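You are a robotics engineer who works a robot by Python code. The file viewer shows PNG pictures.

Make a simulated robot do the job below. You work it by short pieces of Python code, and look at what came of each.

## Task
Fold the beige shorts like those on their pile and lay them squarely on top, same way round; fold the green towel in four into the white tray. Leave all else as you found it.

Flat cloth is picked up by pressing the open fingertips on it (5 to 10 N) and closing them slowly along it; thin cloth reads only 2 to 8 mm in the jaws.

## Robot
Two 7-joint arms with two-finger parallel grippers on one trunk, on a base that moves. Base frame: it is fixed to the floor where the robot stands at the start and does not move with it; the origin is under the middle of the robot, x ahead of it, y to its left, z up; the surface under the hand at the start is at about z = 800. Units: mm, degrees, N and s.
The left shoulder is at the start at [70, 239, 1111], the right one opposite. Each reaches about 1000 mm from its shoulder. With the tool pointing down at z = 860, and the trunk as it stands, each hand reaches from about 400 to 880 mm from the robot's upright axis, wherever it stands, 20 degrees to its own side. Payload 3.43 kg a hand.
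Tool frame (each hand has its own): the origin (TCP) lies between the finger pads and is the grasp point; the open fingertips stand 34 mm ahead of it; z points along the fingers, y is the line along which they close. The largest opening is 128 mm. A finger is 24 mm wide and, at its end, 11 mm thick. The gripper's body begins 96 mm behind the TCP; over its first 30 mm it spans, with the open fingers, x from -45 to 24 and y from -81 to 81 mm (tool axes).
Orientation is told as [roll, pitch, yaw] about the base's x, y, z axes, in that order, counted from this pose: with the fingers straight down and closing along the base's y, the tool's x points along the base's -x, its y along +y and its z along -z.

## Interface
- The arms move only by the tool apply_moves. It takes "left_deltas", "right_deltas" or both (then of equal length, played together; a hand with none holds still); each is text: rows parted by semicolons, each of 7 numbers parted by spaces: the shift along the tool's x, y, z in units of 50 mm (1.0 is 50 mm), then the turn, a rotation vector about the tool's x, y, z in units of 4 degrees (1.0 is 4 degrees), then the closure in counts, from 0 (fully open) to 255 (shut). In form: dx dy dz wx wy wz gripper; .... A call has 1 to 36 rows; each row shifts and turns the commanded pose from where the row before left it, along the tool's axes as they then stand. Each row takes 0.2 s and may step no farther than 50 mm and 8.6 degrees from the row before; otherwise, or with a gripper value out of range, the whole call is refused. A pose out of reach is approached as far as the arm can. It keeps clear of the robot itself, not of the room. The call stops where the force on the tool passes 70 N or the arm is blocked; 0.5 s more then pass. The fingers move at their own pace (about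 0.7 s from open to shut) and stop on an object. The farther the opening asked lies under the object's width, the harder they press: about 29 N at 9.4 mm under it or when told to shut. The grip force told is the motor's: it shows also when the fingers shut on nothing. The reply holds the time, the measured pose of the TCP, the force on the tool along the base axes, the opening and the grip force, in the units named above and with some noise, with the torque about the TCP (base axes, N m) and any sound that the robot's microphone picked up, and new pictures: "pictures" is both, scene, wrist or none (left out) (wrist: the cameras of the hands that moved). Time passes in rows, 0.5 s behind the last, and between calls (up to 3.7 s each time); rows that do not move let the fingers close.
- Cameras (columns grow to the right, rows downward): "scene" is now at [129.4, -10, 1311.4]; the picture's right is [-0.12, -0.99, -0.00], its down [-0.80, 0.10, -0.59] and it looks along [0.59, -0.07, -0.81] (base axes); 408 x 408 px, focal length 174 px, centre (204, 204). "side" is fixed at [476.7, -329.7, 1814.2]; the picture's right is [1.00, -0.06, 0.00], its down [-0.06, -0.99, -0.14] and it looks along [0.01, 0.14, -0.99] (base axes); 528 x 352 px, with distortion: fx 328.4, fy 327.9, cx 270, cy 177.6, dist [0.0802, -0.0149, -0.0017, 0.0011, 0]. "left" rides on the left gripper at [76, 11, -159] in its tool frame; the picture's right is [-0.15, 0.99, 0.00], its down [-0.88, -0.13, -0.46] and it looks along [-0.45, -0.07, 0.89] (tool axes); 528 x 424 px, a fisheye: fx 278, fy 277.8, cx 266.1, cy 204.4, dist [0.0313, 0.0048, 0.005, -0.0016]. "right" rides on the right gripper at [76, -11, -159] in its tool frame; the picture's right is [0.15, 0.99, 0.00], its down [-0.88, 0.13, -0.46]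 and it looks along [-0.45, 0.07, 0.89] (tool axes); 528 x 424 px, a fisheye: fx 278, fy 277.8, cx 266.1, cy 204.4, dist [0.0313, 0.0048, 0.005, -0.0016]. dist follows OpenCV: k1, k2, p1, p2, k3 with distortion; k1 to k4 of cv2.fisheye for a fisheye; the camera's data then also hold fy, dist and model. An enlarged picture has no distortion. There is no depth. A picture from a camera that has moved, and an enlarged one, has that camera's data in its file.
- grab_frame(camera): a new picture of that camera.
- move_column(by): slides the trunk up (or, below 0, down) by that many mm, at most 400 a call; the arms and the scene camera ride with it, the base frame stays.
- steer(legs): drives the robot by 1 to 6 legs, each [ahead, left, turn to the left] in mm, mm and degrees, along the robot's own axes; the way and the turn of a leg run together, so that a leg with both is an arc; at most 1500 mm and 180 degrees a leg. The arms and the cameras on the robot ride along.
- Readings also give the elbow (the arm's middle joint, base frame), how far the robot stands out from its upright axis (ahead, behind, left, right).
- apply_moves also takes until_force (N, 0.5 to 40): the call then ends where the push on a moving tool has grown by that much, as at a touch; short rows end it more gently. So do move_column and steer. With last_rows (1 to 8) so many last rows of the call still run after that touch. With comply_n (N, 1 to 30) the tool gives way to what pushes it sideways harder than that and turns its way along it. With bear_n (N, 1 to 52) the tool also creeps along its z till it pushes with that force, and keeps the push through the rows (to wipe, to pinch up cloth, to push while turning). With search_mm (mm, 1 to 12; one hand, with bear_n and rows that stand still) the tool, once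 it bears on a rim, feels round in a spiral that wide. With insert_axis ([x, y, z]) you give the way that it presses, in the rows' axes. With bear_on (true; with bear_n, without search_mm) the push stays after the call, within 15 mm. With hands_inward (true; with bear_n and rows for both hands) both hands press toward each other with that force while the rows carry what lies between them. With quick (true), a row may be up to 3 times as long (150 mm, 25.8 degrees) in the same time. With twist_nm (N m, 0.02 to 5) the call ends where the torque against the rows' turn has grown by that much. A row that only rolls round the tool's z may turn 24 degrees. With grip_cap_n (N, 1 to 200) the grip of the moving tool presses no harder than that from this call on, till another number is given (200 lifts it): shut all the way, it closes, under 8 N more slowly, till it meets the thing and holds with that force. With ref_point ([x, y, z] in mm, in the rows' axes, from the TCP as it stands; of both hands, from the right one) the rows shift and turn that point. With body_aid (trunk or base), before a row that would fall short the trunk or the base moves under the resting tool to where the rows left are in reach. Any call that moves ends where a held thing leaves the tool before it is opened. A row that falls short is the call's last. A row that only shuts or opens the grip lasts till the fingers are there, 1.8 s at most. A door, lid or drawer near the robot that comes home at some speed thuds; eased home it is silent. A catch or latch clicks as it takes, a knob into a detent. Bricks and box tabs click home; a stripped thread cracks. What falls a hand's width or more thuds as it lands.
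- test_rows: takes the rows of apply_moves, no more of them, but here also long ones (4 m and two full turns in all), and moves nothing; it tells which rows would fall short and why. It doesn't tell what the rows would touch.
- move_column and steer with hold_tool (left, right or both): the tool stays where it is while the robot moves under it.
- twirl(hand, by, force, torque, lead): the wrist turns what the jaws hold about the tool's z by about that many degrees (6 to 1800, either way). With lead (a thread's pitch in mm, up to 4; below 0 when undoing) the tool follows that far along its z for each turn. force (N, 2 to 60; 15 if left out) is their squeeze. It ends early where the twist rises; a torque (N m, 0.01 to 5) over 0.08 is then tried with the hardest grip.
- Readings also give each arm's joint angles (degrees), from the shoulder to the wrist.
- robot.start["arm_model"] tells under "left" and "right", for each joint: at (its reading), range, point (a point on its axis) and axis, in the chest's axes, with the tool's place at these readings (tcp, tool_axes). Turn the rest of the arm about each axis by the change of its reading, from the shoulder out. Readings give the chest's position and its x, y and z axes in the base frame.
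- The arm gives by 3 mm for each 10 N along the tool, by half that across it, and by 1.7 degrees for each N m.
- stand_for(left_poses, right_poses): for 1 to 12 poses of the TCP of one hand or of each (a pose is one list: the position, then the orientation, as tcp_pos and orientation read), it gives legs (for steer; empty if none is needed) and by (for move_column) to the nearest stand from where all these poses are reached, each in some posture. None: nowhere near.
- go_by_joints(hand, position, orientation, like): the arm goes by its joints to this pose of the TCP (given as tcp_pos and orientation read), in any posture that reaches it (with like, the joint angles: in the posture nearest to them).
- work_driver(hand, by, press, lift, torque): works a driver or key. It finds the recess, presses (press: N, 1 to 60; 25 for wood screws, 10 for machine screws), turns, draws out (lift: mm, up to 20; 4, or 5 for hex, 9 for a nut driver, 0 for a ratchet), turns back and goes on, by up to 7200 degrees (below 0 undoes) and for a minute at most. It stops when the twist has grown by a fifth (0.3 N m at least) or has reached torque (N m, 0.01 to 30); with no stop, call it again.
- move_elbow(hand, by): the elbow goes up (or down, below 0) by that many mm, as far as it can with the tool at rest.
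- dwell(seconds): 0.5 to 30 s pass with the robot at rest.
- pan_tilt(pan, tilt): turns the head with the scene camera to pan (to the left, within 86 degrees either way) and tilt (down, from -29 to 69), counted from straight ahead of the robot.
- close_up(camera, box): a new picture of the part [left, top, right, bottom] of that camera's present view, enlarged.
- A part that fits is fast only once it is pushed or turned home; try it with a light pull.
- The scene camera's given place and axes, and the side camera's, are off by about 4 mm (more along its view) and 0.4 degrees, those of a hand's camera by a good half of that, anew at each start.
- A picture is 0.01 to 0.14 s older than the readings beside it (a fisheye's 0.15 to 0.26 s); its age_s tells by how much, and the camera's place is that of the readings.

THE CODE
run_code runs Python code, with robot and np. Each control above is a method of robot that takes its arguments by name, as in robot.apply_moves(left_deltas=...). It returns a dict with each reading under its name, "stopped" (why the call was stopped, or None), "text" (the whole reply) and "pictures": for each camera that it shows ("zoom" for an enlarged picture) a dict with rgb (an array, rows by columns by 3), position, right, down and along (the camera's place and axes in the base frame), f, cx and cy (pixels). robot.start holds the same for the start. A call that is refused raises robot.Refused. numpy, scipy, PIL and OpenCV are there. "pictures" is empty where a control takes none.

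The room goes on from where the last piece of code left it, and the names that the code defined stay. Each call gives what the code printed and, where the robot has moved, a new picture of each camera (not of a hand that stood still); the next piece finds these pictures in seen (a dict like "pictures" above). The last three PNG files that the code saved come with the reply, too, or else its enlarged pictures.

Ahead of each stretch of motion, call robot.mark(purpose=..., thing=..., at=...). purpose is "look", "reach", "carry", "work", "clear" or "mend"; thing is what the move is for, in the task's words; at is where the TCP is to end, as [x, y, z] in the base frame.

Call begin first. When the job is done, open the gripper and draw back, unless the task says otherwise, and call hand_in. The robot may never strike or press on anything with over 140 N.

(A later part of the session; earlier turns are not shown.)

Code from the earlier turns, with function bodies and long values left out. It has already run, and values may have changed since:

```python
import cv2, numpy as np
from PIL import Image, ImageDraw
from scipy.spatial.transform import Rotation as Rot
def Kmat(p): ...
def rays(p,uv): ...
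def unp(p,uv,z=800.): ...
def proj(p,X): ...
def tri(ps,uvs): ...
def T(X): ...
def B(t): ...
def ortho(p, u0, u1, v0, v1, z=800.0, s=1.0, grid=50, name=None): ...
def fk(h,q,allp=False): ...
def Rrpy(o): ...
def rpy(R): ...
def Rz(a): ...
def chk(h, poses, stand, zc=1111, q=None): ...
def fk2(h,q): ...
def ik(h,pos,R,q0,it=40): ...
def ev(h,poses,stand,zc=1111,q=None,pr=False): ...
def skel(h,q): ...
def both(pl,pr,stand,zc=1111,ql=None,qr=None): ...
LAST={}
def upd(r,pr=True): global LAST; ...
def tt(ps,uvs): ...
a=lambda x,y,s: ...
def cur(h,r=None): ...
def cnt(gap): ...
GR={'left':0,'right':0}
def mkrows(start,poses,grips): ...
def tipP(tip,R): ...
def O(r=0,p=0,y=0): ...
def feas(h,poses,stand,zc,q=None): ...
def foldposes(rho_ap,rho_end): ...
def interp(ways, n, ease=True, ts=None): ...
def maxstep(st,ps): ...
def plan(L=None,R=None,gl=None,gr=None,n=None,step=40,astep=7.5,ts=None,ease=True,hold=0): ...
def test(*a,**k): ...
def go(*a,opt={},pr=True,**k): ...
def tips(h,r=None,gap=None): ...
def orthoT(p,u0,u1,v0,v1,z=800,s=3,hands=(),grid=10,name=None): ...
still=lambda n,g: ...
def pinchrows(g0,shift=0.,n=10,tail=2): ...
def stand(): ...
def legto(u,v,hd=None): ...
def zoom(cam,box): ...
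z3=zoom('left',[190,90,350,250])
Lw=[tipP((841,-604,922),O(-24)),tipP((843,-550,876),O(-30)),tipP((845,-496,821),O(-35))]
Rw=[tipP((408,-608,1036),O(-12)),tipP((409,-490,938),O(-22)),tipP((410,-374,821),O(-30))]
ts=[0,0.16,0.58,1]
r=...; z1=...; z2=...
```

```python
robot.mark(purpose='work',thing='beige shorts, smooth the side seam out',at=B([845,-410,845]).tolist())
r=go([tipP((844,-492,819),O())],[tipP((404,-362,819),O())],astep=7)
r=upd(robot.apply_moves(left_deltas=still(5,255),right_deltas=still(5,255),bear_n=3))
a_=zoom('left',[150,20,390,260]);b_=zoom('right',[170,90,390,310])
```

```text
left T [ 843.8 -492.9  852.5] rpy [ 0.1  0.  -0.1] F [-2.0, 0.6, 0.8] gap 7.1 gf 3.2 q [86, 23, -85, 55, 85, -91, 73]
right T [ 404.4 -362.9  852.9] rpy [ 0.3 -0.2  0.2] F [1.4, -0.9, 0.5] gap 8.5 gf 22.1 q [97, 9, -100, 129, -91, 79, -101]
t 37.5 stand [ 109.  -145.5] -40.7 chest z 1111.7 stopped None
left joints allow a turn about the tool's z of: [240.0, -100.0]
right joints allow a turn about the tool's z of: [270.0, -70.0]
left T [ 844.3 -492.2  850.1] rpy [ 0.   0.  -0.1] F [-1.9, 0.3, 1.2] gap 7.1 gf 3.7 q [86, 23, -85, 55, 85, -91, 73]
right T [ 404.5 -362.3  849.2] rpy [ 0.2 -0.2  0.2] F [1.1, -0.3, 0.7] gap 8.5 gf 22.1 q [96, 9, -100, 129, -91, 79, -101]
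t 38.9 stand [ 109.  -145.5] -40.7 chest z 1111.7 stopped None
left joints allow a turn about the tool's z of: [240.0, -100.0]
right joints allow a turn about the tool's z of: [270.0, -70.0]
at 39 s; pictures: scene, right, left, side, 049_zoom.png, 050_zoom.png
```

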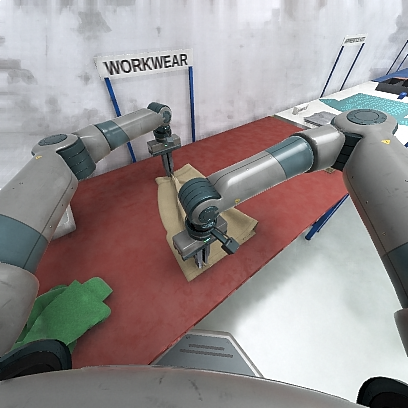

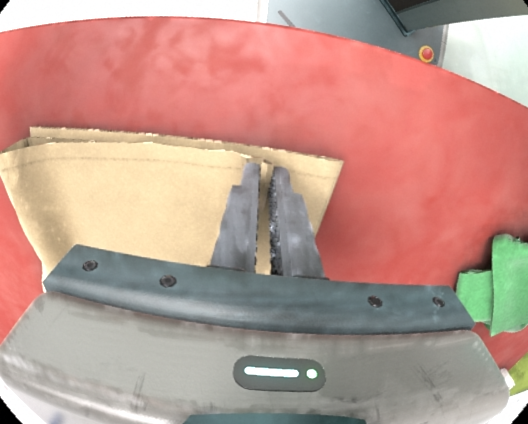

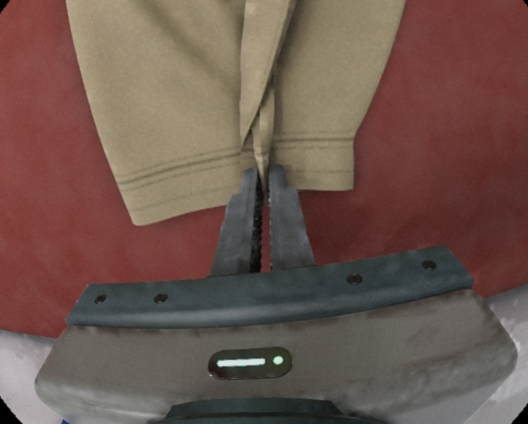

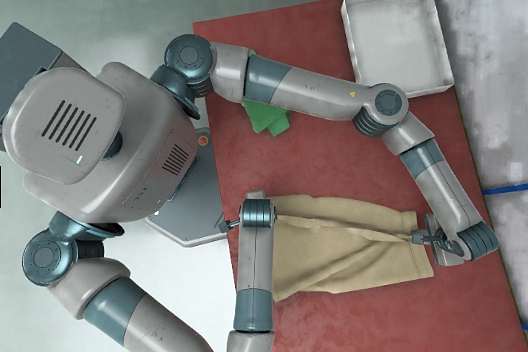

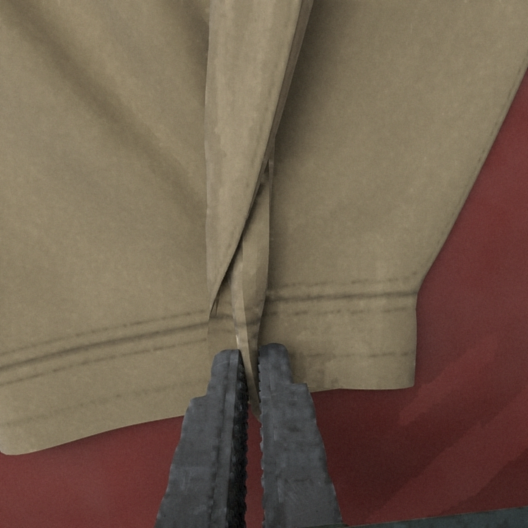

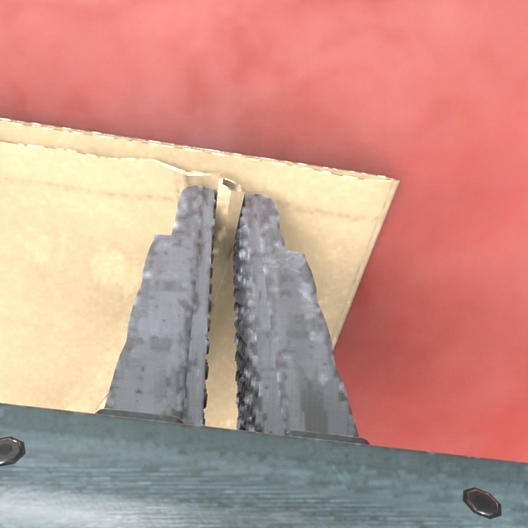

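```python
def rowsy(dys,gs): return '; '.join('0 %.4f 0 0 0 0 %d'%(d/50,g) for d,g in zip(dys,gs))
gs=[255]*3+[cnt(x) for x in (16,24,32,40,48)]+[cnt(48)]*6
dys=[0]*3+[4]*5+[6]*6
r=upd(robot.apply_moves(left_deltas=rowsy(dys,gs),right_deltas=rowsy(dys,gs),bear_n=3)); GR.update(left=cnt(48),right=cnt(48))
a_=zoom('left',[150,20,390,260]);b_=zoom('right',[170,90,390,310])
z1=zoom('side',[240,180,480,352]);ortho(z1,330,930,-760,-260,z=806,s=1.6,name='a.png');
Image.fromarray(np.hstack([a_['rgb'],b_['rgb']])).save('b.png')
```

```text
left T [ 844.2 -436.4  845.2] rpy [-0.1  0.2 -0.1] F [-0.1, -1.2, 1.2] gap 47.9 gf 0.6 q [85, 32, -84, 68, 85, -91, 77]
right T [ 404.4 -305.9  840.8] rpy [0.1 0.1 0.2] F [0.1, -0.4, 0.6] gap 47.9 gf 0.0 q [95, 0, -100, 128, -92, 79, -94]
t 42.3 stand [ 109.  -145.5] -40.7 chest z 1111.7 stopped None
left joints allow a turn about the tool's z of: [240.0, -90.0]
right joints allow a turn about the tool's z of: [270.0, -70.0]
at 42 s; pictures: scene, right, left, side, a.png, b.png
```

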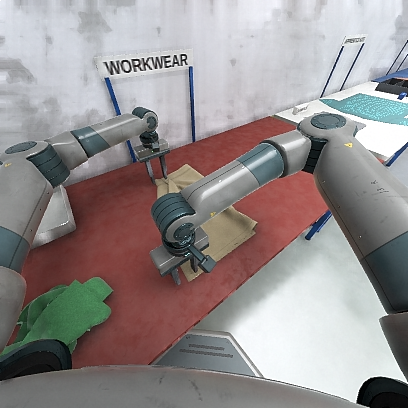

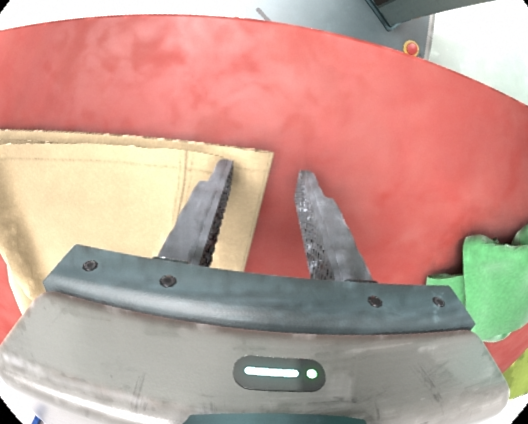

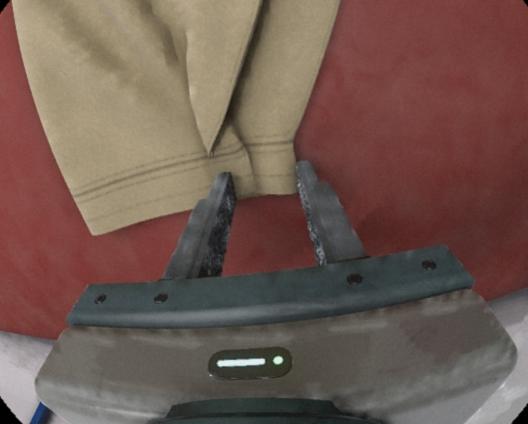

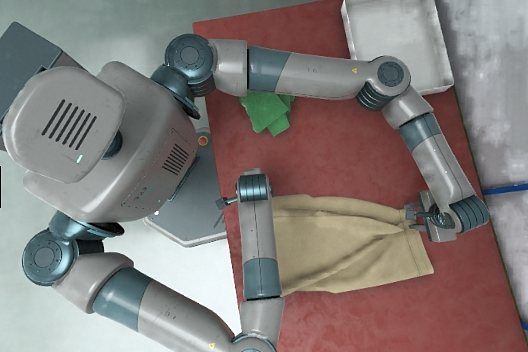

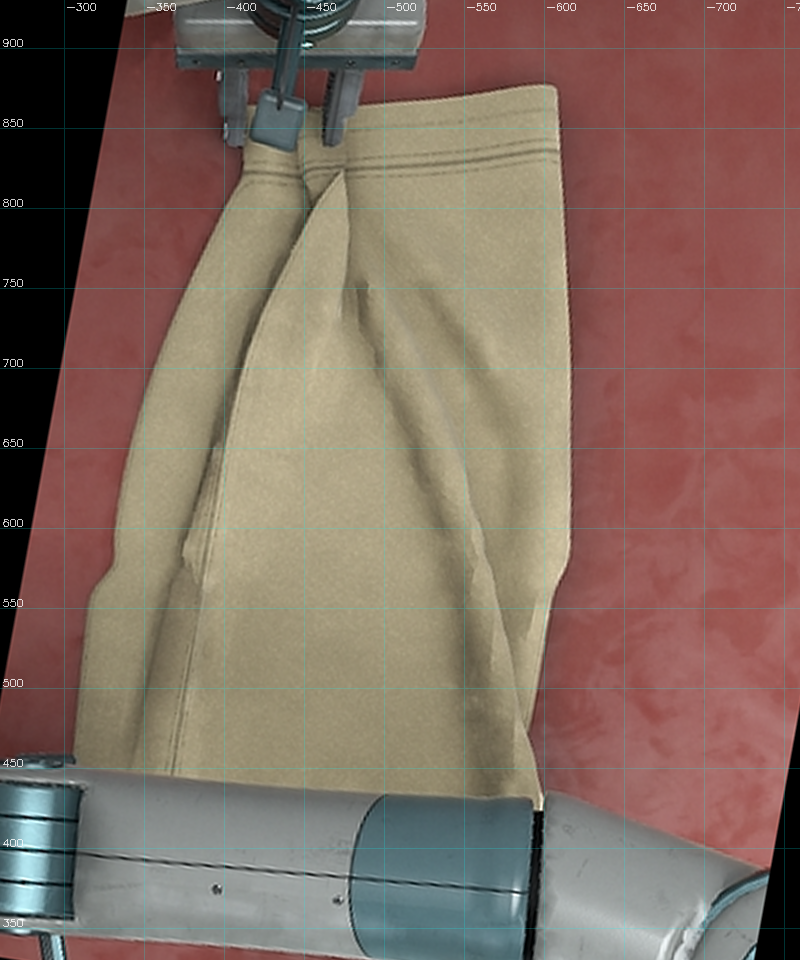

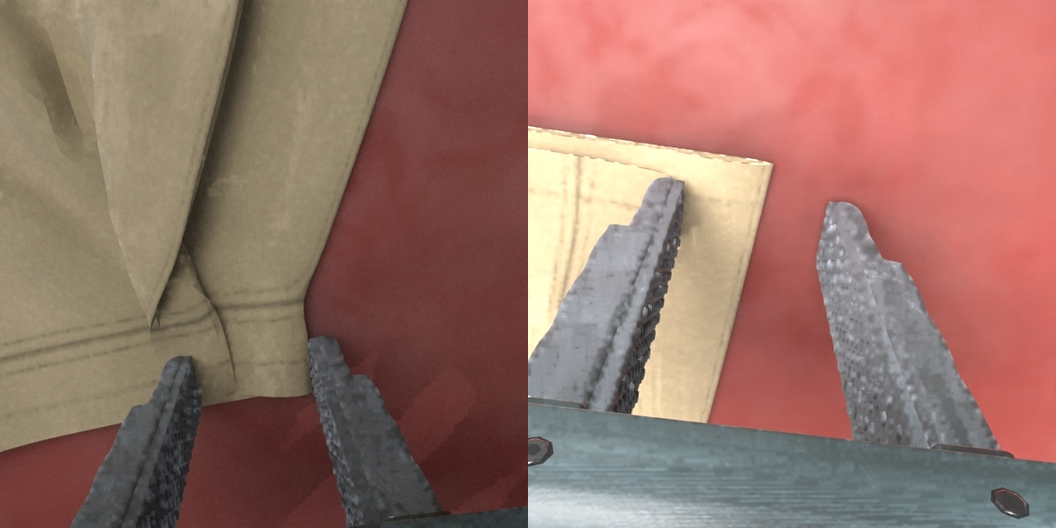

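```python
fl=zoom('left',[130,60,370,300]);fr=zoom('right',[110,60,350,300])
Image.fromarray(np.hstack([orthoT(fl,760,900,-540,-390,z=808,s=4,hands=['left'],grid=20),orthoT(fr,340,480,-420,-270,z=807,s=4,hands=['right'],grid=20)])).save('a.png')
z2=zoom('scene',[140,150,240,250]);Image.fromarray(z2['rgb']).resize((816,816),Image.LANCZOS).save('b.png')
```

```text
at 42 s; pictures: a.png, b.png
```

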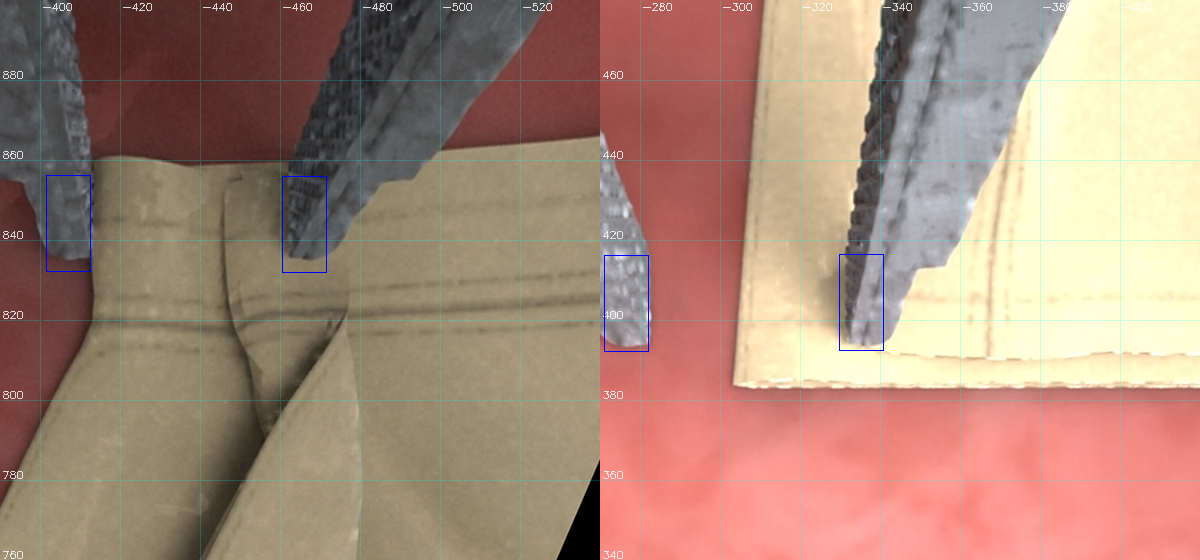

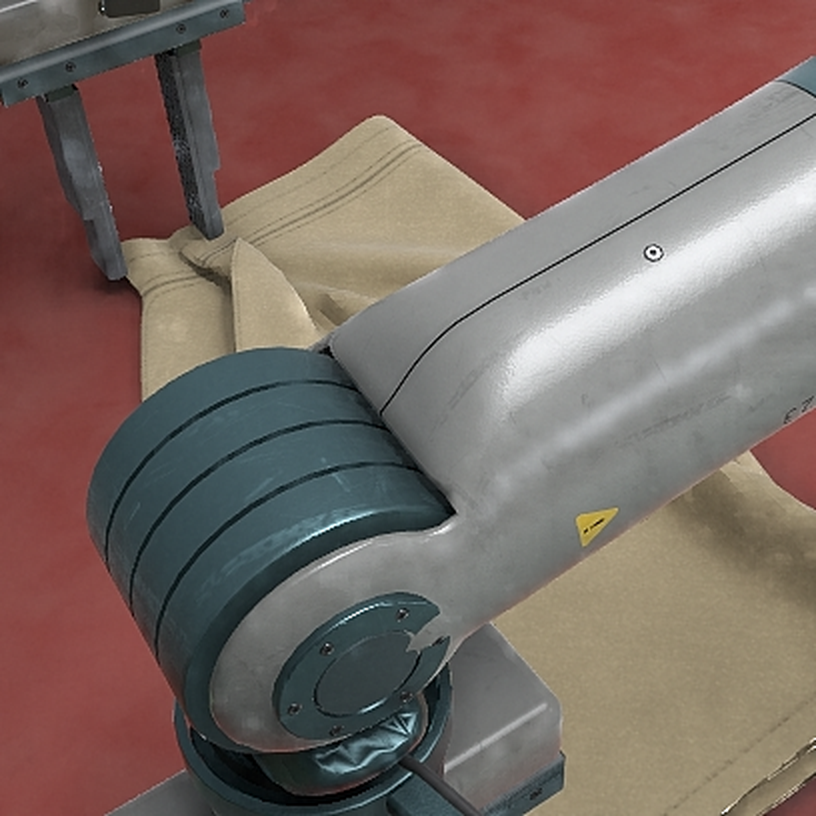

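```python
robot.mark(purpose='mend',thing='beige shorts, curled side seam',at=B([705,-420,872]).tolist())
Lw=[tipP((840,-434,838),O()),tipP((775,-427,852),O()),tipP((705,-420,840),O())]
Rw=[tipP((406,-309,828),O()),tipP((424,-340,842),O()),tipP((440,-371,835),O())]
r=go(Lw,Rw,gl=cnt(38),gr=cnt(38),ts=[0,.25,.62,1],step=30,hold=1)
fl=zoom('left',[130,40,390,300]);fr=zoom('right',[110,60,370,320])
Image.fromarray(np.hstack([orthoT(fl,620,780,-500,-330,z=810,s=3.5,hands=['left'],grid=20),orthoT(fr,360,520,-450,-280,z=807,s=3.5,hands=['right'],grid=20)])).save('a.png')
z1=zoom('side',[240,180,480,352]);ortho(z1,330,930,-760,-260,z=806,s=1.6,name='b.png');
```

```text
left T [ 704.6 -420.   872.8] rpy [ 0.1 -0.3  0.4] F [-0.3, 0.9, 0.8] gap 38.1 gf 0.1 q [86, 36, -83, 97, 86, -95, 103]
right T [ 439.9 -370.6  869.7] rpy [-0.1 -0.1 -0.3] F [-0.8, -0.3, 0.3] gap 37.7 gf 0.1 q [97, 8, -97, 122, -88, 81, -107]
t 44.8 stand [ 109.  -145.5] -40.7 chest z 1110.9 stopped None
left joints allow a turn about the tool's z of: [270.0, -70.0]
right joints allow a turn about the tool's z of: [280.0, -60.0]
at 45 s; pictures: scene, right, left, side, a.png, b.png
```

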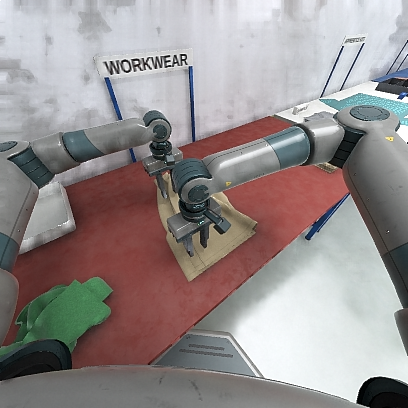

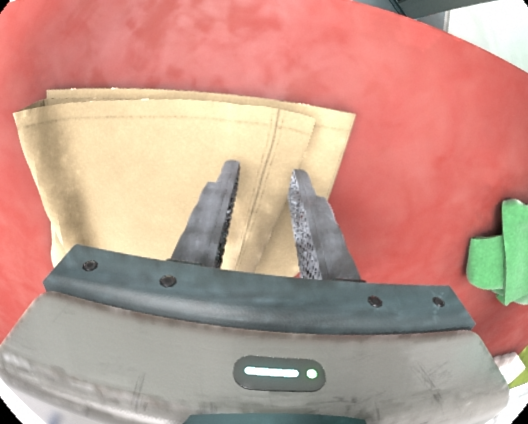

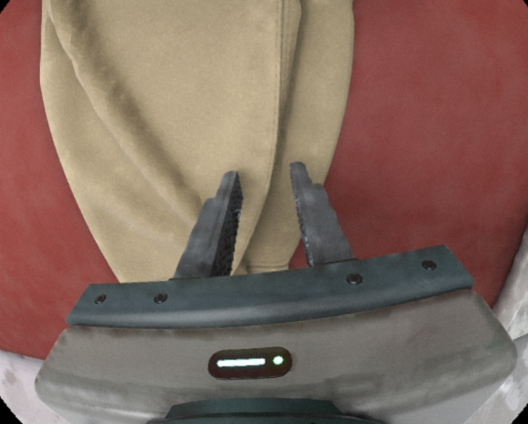

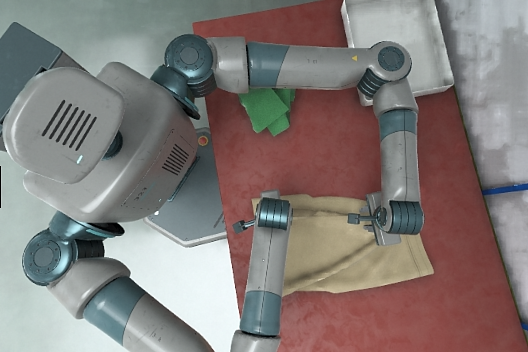

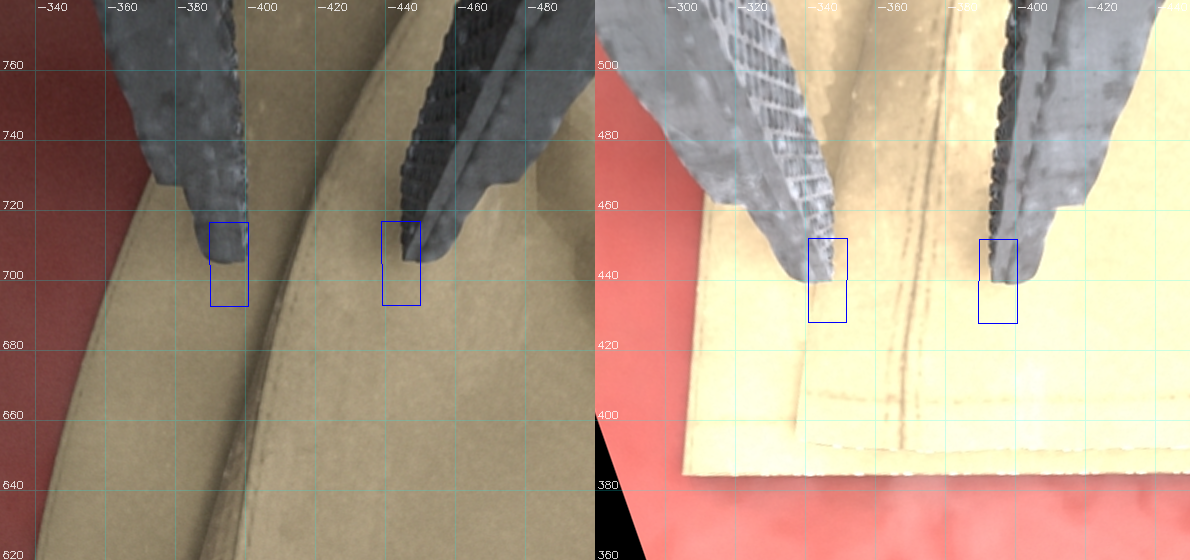

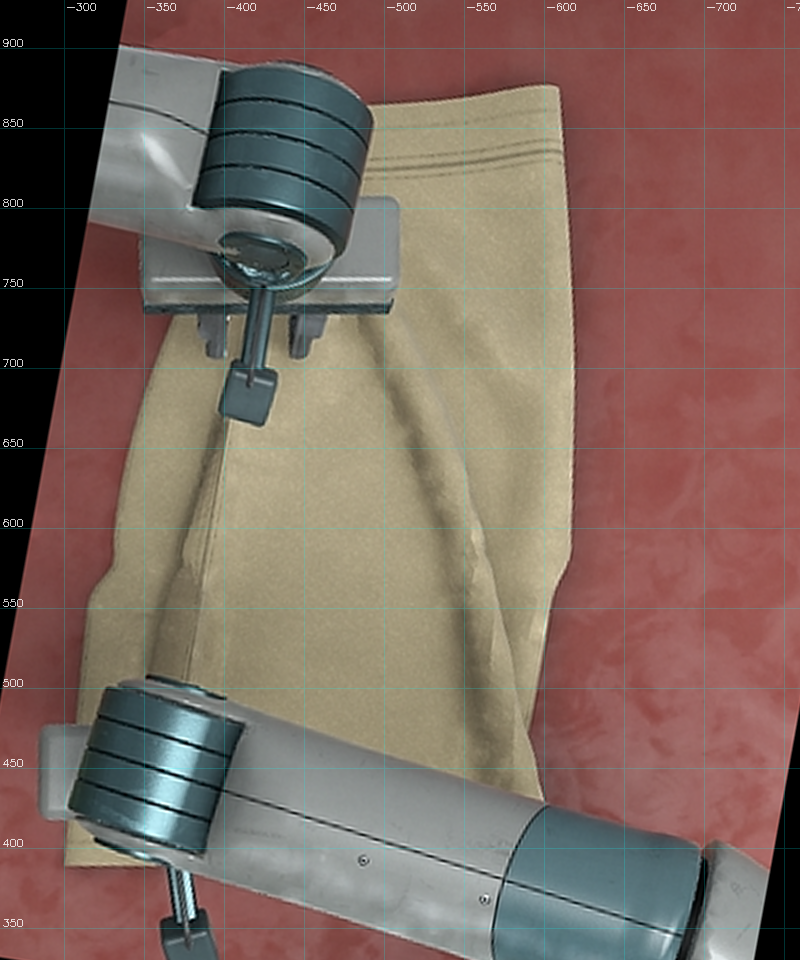

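```python
g=cnt(38)
r=go([tipP((705,-417,808),O(0,0,-12))],[tipP((440,-372,806),O(0,0,-4))],n=4,pr=False)
r=upd(robot.apply_moves(left_deltas=still(4,g)+'; '+pinchrows(38,0,7),right_deltas=still(4,g)+'; '+pinchrows(38,0,7),bear_n=3.5)); GR.update(left=255,right=255)
a_=zoom('left',[150,40,390,280]);b_=zoom('right',[150,70,390,310])
```

```text
left T [ 704.9 -416.7  838.6] rpy [ -0.1   0.2 -12.1] F [-0.6, 0.0, 4.1] gap 2.4 gf 26.6 q [83, 36, -84, 97, 84, -92, 90]
right T [ 439.6 -371.9  839. ] rpy [-0.   0.2 -3.9] F [0.3, 0.1, 3.3] gap 7.5 gf 3.4 q [94, 8, -100, 122, -92, 80, -104]
t 58.7 stand [ 109.  -145.5] -40.7 chest z 1110.9 stopped None
left joints allow a turn about the tool's z of: [260.0, -80.0]
right joints allow a turn about the tool's z of: [270.0, -60.0]
at 59 s; pictures: scene, right, left, side, 067_zoom.png, 068_zoom.png
```

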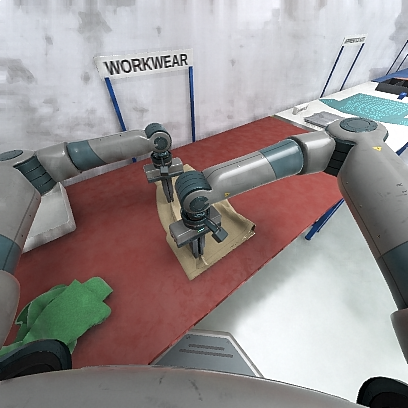

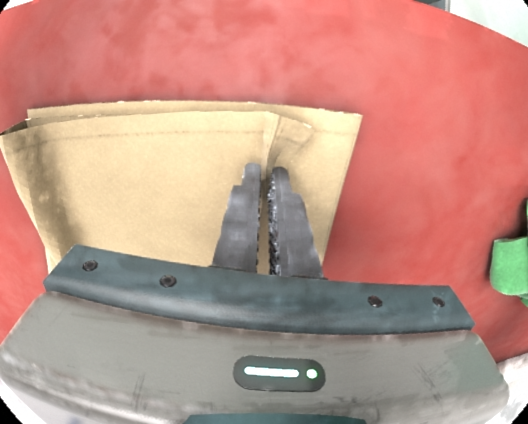

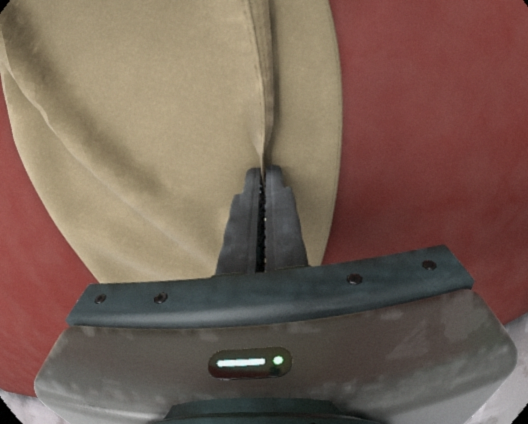

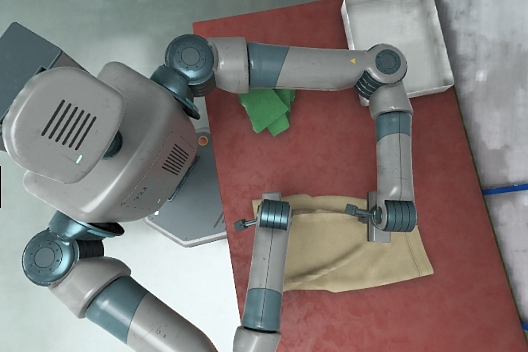

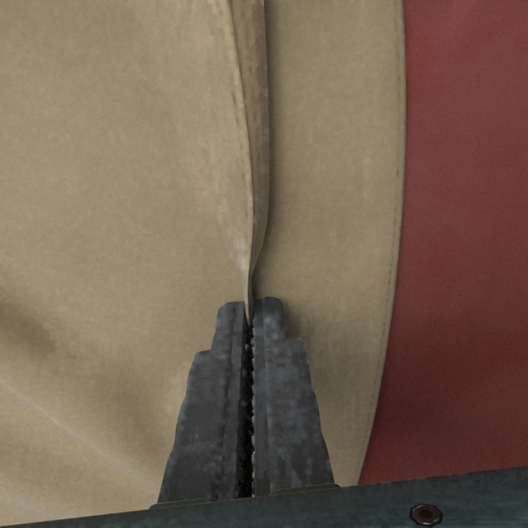

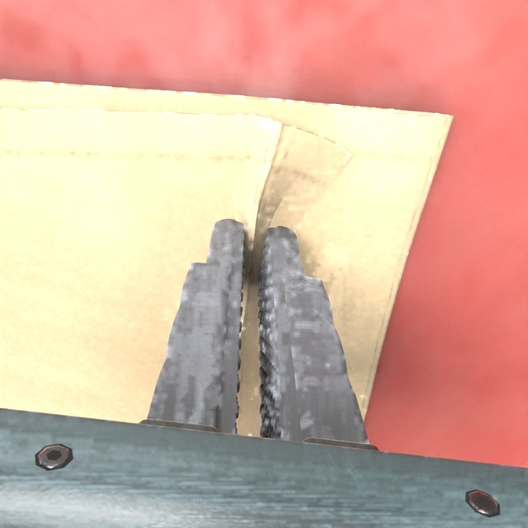

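```python
robot.mark(purpose='mend',thing='beige shorts, draw the side seam out',at=B([708,-345,846]).tolist())
Lw=[tipP((705,-408,848),O(-8,0,-12)),tipP((706,-380,852),O(-20,0,-12)),tipP((708,-361,818),O(-32,0,-12))]
Rw=[tipP((439,-364,848),O(-8,0,-4)),tipP((437,-340,852),O(-18,0,-4)),tipP((435,-324,818),O(-28,0,-4))]
ts=[0,.35,.65,1]
r=test(Lw,Rw,step=16,ts=ts)
if 'every row' in r['text']:
    r=go(Lw,Rw,step=16,ts=ts)
    a_=zoom('left',[100,10,400,310]);b_=zoom('right',[100,40,400,340])
    Image.fromarray(np.hstack([a_['rgb'],b_['rgb']])).save('a.png')
    z1=zoom('side',[240,180,480,352]);ortho(z1,330,930,-760,-260,z=806,s=1.6,name='b.png');
```

```text
11 rows: every row is in reach
left T [ 712.3 -343.7  846.4] rpy [-31.9   0.  -12. ] F [-0.6, -0.3, 0.8] gap 2.4 gf 27.1 q [68, 61, -72, 115, 86, -62, 80]
right T [ 436.3 -308.7  846.7] rpy [-28.   -0.4  -3.9] F [1.4, -0.8, 1.7] gap 5.1 gf 29.1 q [102, -18, -106, 115, -86, 95, -86]
t 61.5 stand [ 109.  -145.5] -40.7 chest z 1110.9 stopped None
left joints allow a turn about the tool's z of: [250.0, -90.0]
right joints allow a turn about the tool's z of: [260.0, -80.0]
at 63 s; pictures: scene, right, left, side, a.png, b.png
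```

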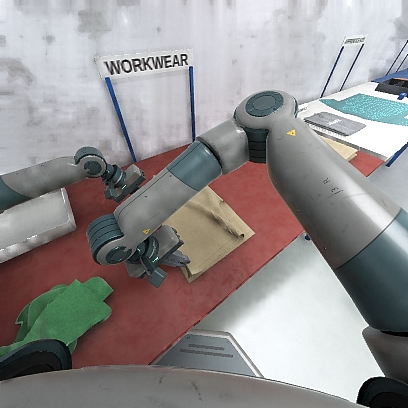

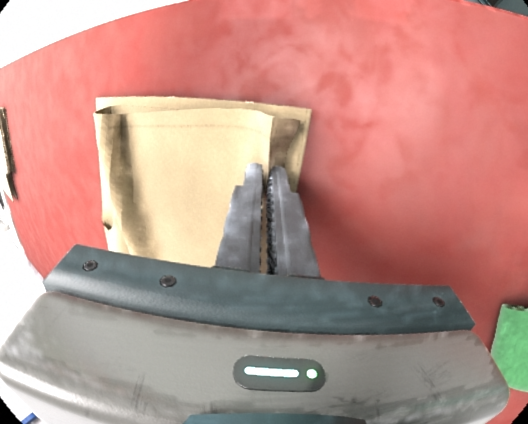

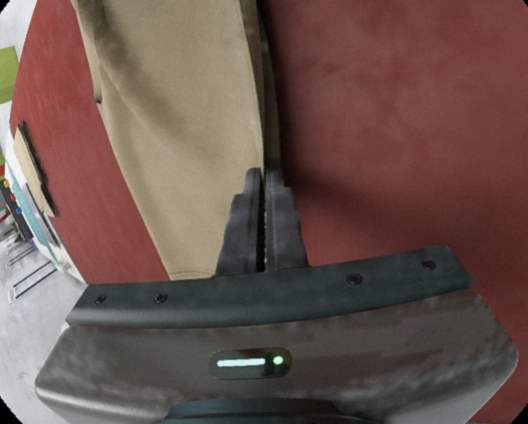

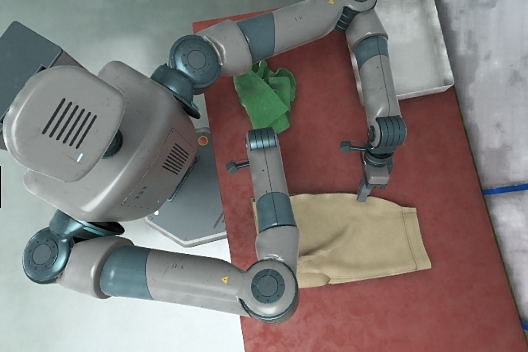

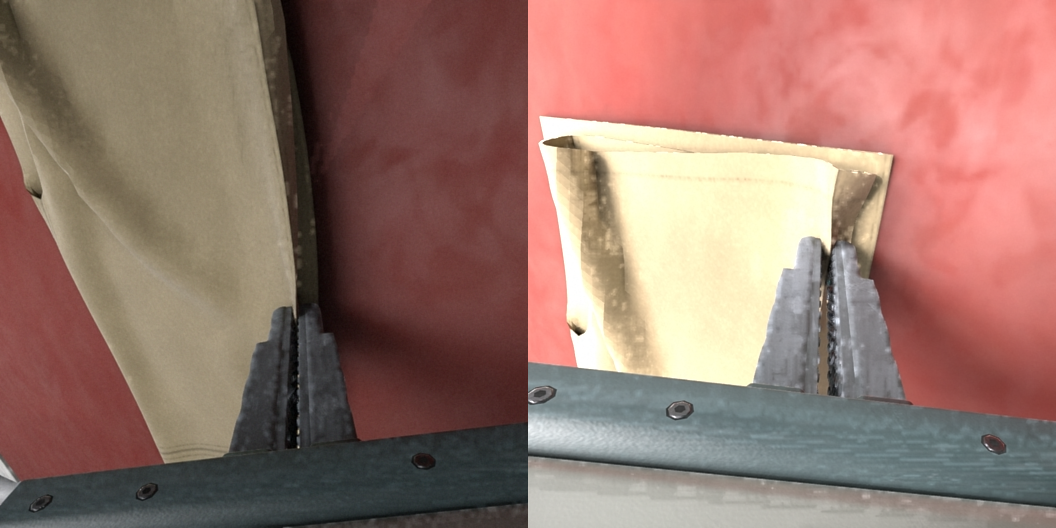

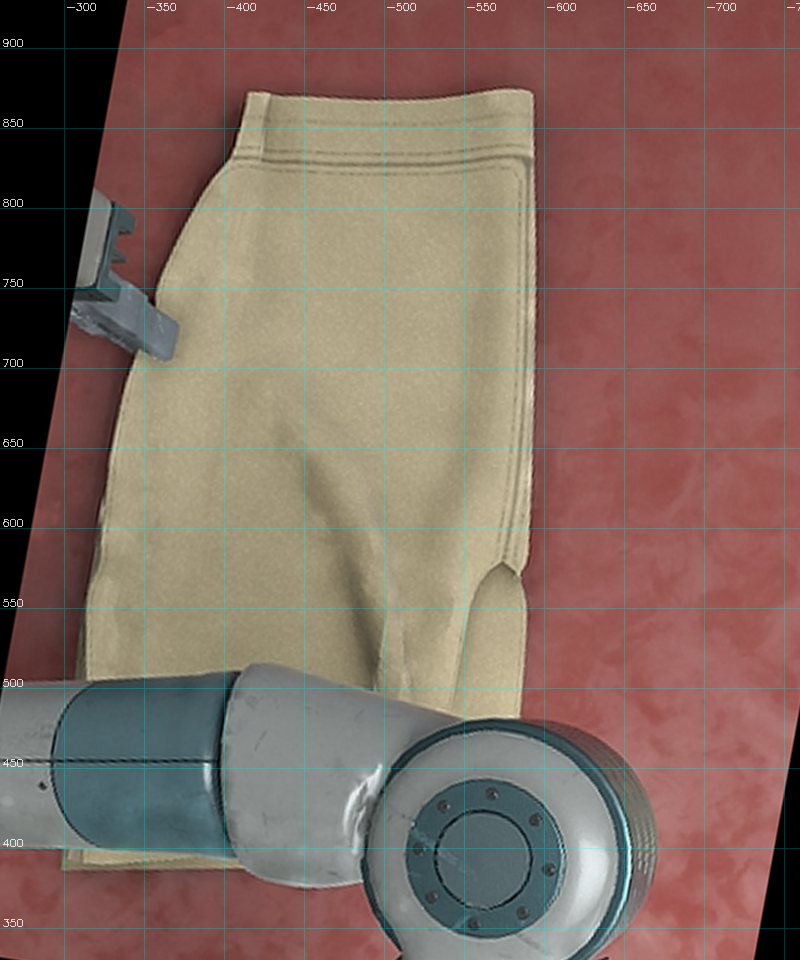

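```python
def OY(yaw,lean=0,side=0):
    # hand with yaw; lean>0: fingers point toward +u ; side>0: fingers point toward +v
    return Rot.from_euler('x',side,degrees=True).as_matrix()@Rot.from_euler('y',-lean,degrees=True).as_matrix()@O(0,0,yaw)
print(OY(90,20)[:,2],OY(90,0,20)[:,2])
ql=LAST['left_joint angles'];qr=LAST['right_joint angles']
for yr in (90,-90):
  PLs=[tipP((410,-322,803),OY(-90,4)),tipP((595,-322,960),OY(-90,-5)),tipP((760,-322,822),OY(-90,-22)),tipP((610,-335,805),OY(-90,12))]
  PRs=[tipP((410,-552,803),OY(yr,4)),tipP((595,-552,960),OY(yr,-5)),tipP((760,-552,822),OY(yr,-22)),tipP((610,-565,805),OY(yr,12))]
  for hd in (-20,-10,0):
    for u0 in (40,80):
        o=[]
        for v0 in (-450,-380,-310):
            b=np.array([both(a,b,(u0,v0,hd),ql=ql,qr=qr) for a,b in zip(PLs,PRs)])
            o.append((v0,[int(x) for x in (b[:,0].max(),b[:,1].min(),b[:,2].max(),b[:,3].min(),b[:,4].min())]))
        print(yr,hd,u0,o)
```

```text
[ 0.3  0.  -0.9] [ 0.   0.3 -0.9]
90 -20 40 [(-450, [129, 1, 448, 1, 230]), (-380, [84, 1, 460, 1, 212]), (-310, [21, 1, 506, 1, 221])]
90 -20 80 [(-450, [180, 1, 439, 1, 230]), (-380, [129, 1, 441, 1, 201]), (-310, [58, 1, 482, 1, 204])]
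90 -10 40 [(-450, [70, 1, 439, 1, 225]), (-380, [24, 1, 457, 1, 223]), (-310, [0, 6, 485, 1, 229])]
90 -10 80 [(-450, [121, 1, 404, 1, 225]), (-380, [69, 1, 404, 1, 206]), (-310, [1, 1, 424, 1, 228])]
90 0 40 [(-450, [10, 1, 397, 1, 228]), (-380, [10, 5, 400, 1, 229]), (-310, [28, 1, 422, 1, 230])]
90 0 80 [(-450, [61, 1, 313, 1, 208]), (-380, [11, 1, 329, 1, 223]), (-310, [0, 8, 356, 1, 222])]
-90 -20 40 [(-450, [129, 1, 89, 1, 230]), (-380, [84, 1, 70, 1, 212]), (-310, [21, 1, 67, 6, 221])]
-90 -20 80 [(-450, [180, 1, 99, 6, 230]), (-380, [129, 1, 42, 5, 201]), (-310, [58, 1, 32, 4, 204])]
-90 -10 40 [(-450, [70, 1, 42, 1, 225]), (-380, [24, 1, 34, 3, 223]), (-310, [0, 6, 30, 1, 226])]
-90 -10 80 [(-450, [121, 1, 4, 2, 225]), (-380, [69, 1, 24, 1, 206]), (-310, [1, 1, 38, 1, 230])]
-90 0 40 [(-450, [10, 1, 1, 1, 228]), (-380, [10, 5, 30, 1, 229]), (-310, [28, 1, 41, 1, 230])]
-90 0 80 [(-450, [61, 1, 48, 1, 208]), (-380, [11, 1, 87, 1, 227]), (-310, [0, 8, 99, 1, 230])]
at 63 s; pictures: none, as the robot has not moved
```

```python
for yr in (90,-90):
  PLs=[tipP((410,-322,803),OY(-90,4)),tipP((595,-322,960),OY(-90,-3)),tipP((755,-322,822),OY(-90,-12)),tipP((610,-335,805),OY(-90,12))]
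  PRs=[tipP((410,-552,803),OY(yr,4)),tipP((595,-552,960),OY(yr,-3)),tipP((755,-552,822),OY(yr,-12)),tipP((610,-565,805),OY(yr,12))]
  for zc in (1111,1170):
   for hd in (-10,0,10):
    for u0 in (-10,30):
        o=[]
        for v0 in (-520,-440,-360):
            b=np.array([both(a,b,(u0,v0,hd),zc,ql=[88,40,-85,110,87,-90,0],qr=[90,40,-90,110,-88,88,-160 if yr>0 else 10]) for a,b in zip(PLs,PRs)])
            o.append((v0,[int(x) for x in (b[:,0].max(),b[:,1].min(),b[:,2].max(),b[:,3].min())]))
        print(yr,zc,hd,u0,o)
```

```text
90 1111 -10 -10 [(-520, [25, 1, 413, 1]), (-440, [0, 1, 435, 1]), (-360, [0, 7, 452, 1])]
90 1111 -10 30 [(-520, [80, 1, 399, 1]), (-440, [52, 1, 406, 1]), (-360, [0, 1, 411, 1])]
90 1111 0 -10 [(-520, [0, 5, 399, 1]), (-440, [0, 8, 399, 1]), (-360, [14, 14, 407, 1])]
90 1111 0 30 [(-520, [21, 1, 318, 1]), (-440, [0, 2, 322, 1]), (-360, [0, 9, 342, 1])]
90 1111 10 -10 [(-520, [29, 13, 316, 1]), (-440, [36, 13, 324, 1]), (-360, [51, 8, 347, 1])]
90 1111 10 30 [(-520, [0, 6, 261, 1]), (-440, [2, 8, 276, 1]), (-360, [25, 7, 303, 1])]
90 1170 -10 -10 [(-520, [7, 1, 428, 1]), (-440, [0, 3, 449, 1]), (-360, [0, 9, 468, 1])]
90 1170 -10 30 [(-520, [61, 1, 406, 1]), (-440, [33, 1, 417, 1]), (-360, [0, 4, 423, 1])]
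90 1170 0 -10 [(-520, [0, 7, 404, 1]), (-440, [2, 8, 412, 1]), (-360, [17, 16, 418, 1])]
90 1170 0 30 [(-520, [3, 1, 328, 1]), (-440, [0, 4, 330, 1]), (-360, [0, 11, 350, 1])]
90 1170 10 -10 [(-520, [32, 15, 326, 1]), (-440, [40, 13, 332, 1]), (-360, [54, 8, 355, 1])]
90 1170 10 30 [(-520, [0, 8, 269, 1]), (-440, [6, 10, 284, 1]), (-360, [26, 7, 310, 1])]
-90 1111 -10 -10 [(-520, [25, 1, 52, 7]), (-440, [0, 1, 37, 12]), (-360, [0, 7, 27, 13])]
-90 1111 -10 30 [(-520, [80, 1, 28, 7]), (-440, [52, 1, 2, 7]), (-360, [0, 1, 0, 6])]
-90 1111 0 -10 [(-520, [0, 5, 15, 15]), (-440, [0, 8, 0, 9]), (-360, [14, 14, 0, 5])]
-90 1111 0 30 [(-520, [21, 1, 0, 9]), (-440, [0, 2, 0, 2]), (-360, [0, 9, 21, 1])]
-90 1111 10 -10 [(-520, [29, 13, 0, 7]), (-440, [36, 13, 0, 1]), (-360, [51, 8, 24, 1])]
-90 1111 10 30 [(-520, [0, 6, 0, 2]), (-440, [2, 8, 50, 1]), (-360, [25, 7, 80, 1])]
-90 1170 -10 -10 [(-520, [7, 1, 55, 7]), (-440, [0, 3, 40, 12]), (-360, [0, 9, 31, 15])]
-90 1170 -10 30 [(-520, [61, 1, 29, 7]), (-440, [33, 1, 6, 10]), (-360, [0, 4, 0, 8])]
-90 1170 0 -10 [(-520, [0, 7, 18, 17]), (-440, [2, 8, 2, 8]), (-360, [17, 16, 0, 7])]
-90 1170 0 30 [(-520, [3, 1, 0, 11]), (-440, [0, 4, 0, 4]), (-360, [0, 11, 2, 1])]
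-90 1170 10 -10 [(-520, [32, 15, 0, 9]), (-440, [40, 13, 0, 3]), (-360, [54, 8, 5, 1])]
-90 1170 10 30 [(-520, [0, 8, 0, 4]), (-440, [6, 10, 30, 1]), (-360, [26, 7, 60, 1])]
at 63 s; pictures: none, as the robot has not moved
```

```python
def restand(pose,st_from,st_to):
    # pose (table frame) as held at st_from -> where it is when the base stands at st_to
    R=Rz(st_to[2]-st_from[2]); p,Ro=pose
    return (R@(np.array(p,float)-[st_from[0],st_from[1],0])+[st_to[0],st_to[1],0],R@Ro)
def cat(*plans):
    kw={};G={}
    for k,g in plans:
        for a in k: kw[a]=(kw[a]+'; ' if a in kw else '')+k[a]
        G.update(g)
    return kw,G
def run(pl,opt={},pr=True):
    kw,G=pl; r=robot.apply_moves(**kw,**opt); GR.update(G); return upd(r,pr)
def tst(pl):
    r=robot.test_rows(**pl[0]); print(len(list(pl[0].values())[0].split(';')),'rows:',r['text']); return 'every row' in r['text']
stB=(0,-440,0); s=stand()
Lh=restand(tipP((415,-322,875),OY(-90,4)),stB,s); Rh=restand(tipP((415,-552,875),OY(-90,4)),stB,s)
pl,Rl=cur('left');pr_,Rr=cur('right')
Lw=[(pl-30*Rl[:,2]+[0,4,0],Rl),tipP((670,-325,905),O(-12,0,-40)),Lh]
Rw=[(pr_-30*Rr[:,2]+[0,0,0],Rr),tipP((425,-370,905),O(-10,0,-36)),Rh]
g=cnt(22)
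p0=({'left_deltas':still(2,g),'right_deltas':still(2,g)},{})
f=lambda x: g if x<0.3 else cnt(50)
p1=plan(Lw,Rw,gl=f,gr=f,ts=[0,.12,.4,1],astep=8.3)
P=cat(p0,p1)
if tst(P):
    robot.mark(purpose='clear',thing='beige shorts',at=B(Lh[0]).tolist())
    r=run(P)
    z1=zoom('side',[240,180,480,352]);ortho(z1,330,930,-760,-260,z=806,s=1.6,name='b.png');
```

```text
27 rows: every row is in reach
left T [ 497.6 -324.9  908.6] rpy [   4.2    0.3 -130.9] F [0.0, 0.5, -0.2] gap 50.7 gf 0.0 q [87, 34, -80, 138, 91, -99, 14]
right T [ 348.1 -498.8  908.3] rpy [   3.9   -0.1 -130.9] F [0.1, -0.1, 0.2] gap 49.6 gf 0.1 q [108, 31, -103, 137, -86, 77, 14]
t 74.2 stand [ 109.  -145.5] -40.7 chest z 1110.9 stopped None
left joints allow a turn about the tool's z of: [180.0, -150.0]
right joints allow a turn about the tool's z of: [160.0, -180.0]
at 74 s; pictures: scene, right, left, side, b.png
```

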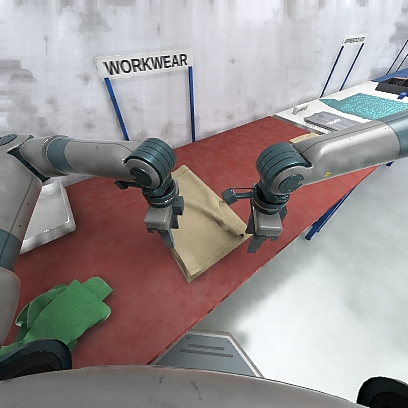

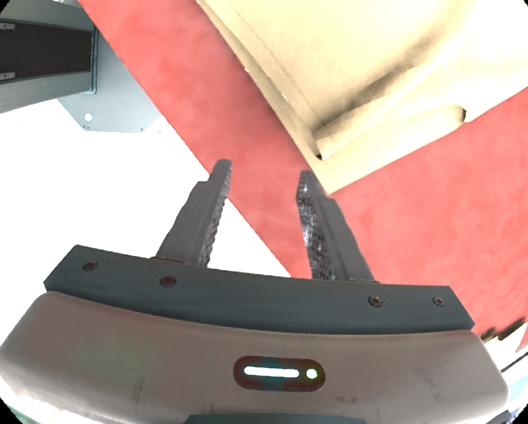

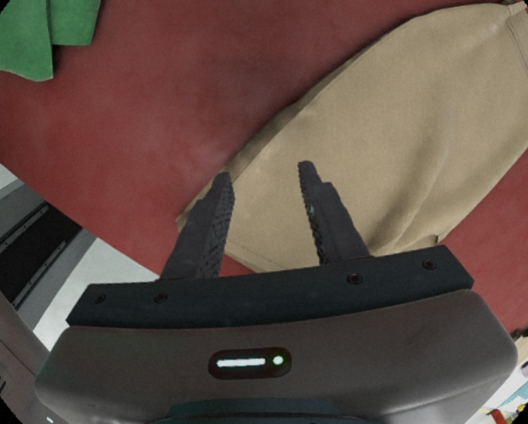

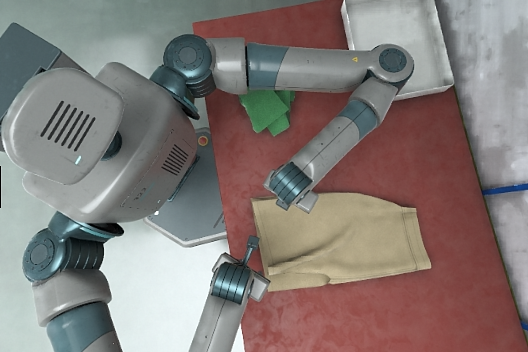

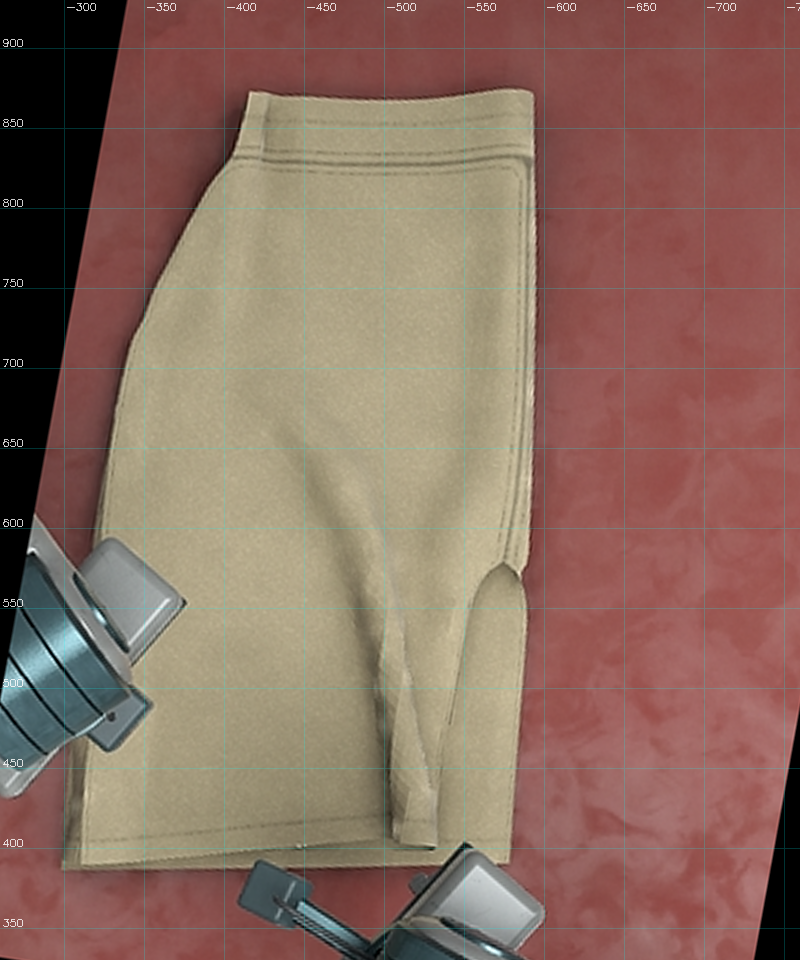

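```python
a_=zoom('right',[260,20,480,220]);b_=zoom('scene',[190,185,270,265]);c_=zoom('side',[255,250,345,305])
```

```text
at 74 s; pictures: 080_zoom.png, 081_zoom.png, 082_zoom.png
```

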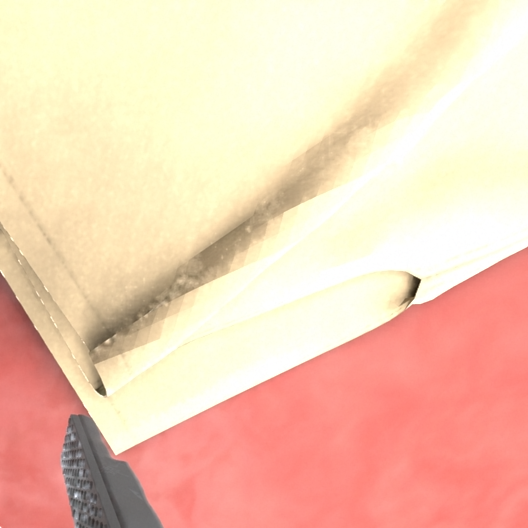

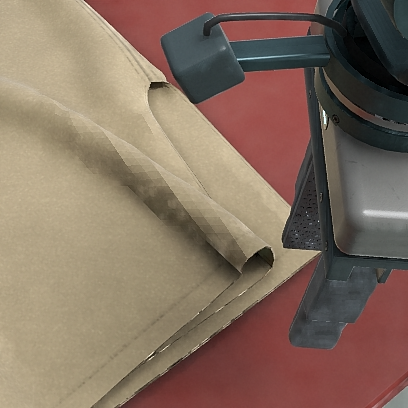

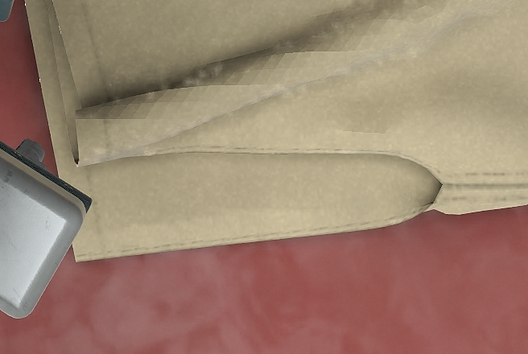

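```python
robot.mark(purpose='reach',thing='beige shorts, hems',at=B([412,-322,909]).tolist())
r=upd(robot.steer(legs=[legto(0,-435,0)]))
fl=zoom('left',[130,20,400,290]);fr=zoom('right',[130,20,400,290])
Image.fromarray(np.hstack([orthoT(fl,340,500,-420,-250,z=804,s=3.5,hands=['left'],grid=20),orthoT(fr,340,500,-630,-460,z=804,s=3.5,hands=['right'],grid=20)])).save('a.png')
```

```text
left T [ 411.4 -311.6  908.7] rpy [  4.2   0.3 -90.6] F [0.1, -0.3, -0.2] gap 50.7 gf 0.1 q [87, 34, -80, 138, 91, -99, 14]
right T [ 409.8 -541.5  908.9] rpy [  3.9  -0.1 -90.5] F [0.1, -0.5, 0.3] gap 49.6 gf 0.0 q [108, 31, -103, 137, -86, 78, 14]
t 76.6 stand [  -2.3 -428.2] -0.8 chest z 1110.9 stopped None
at 77 s; pictures: scene, right, left, side, a.png
```

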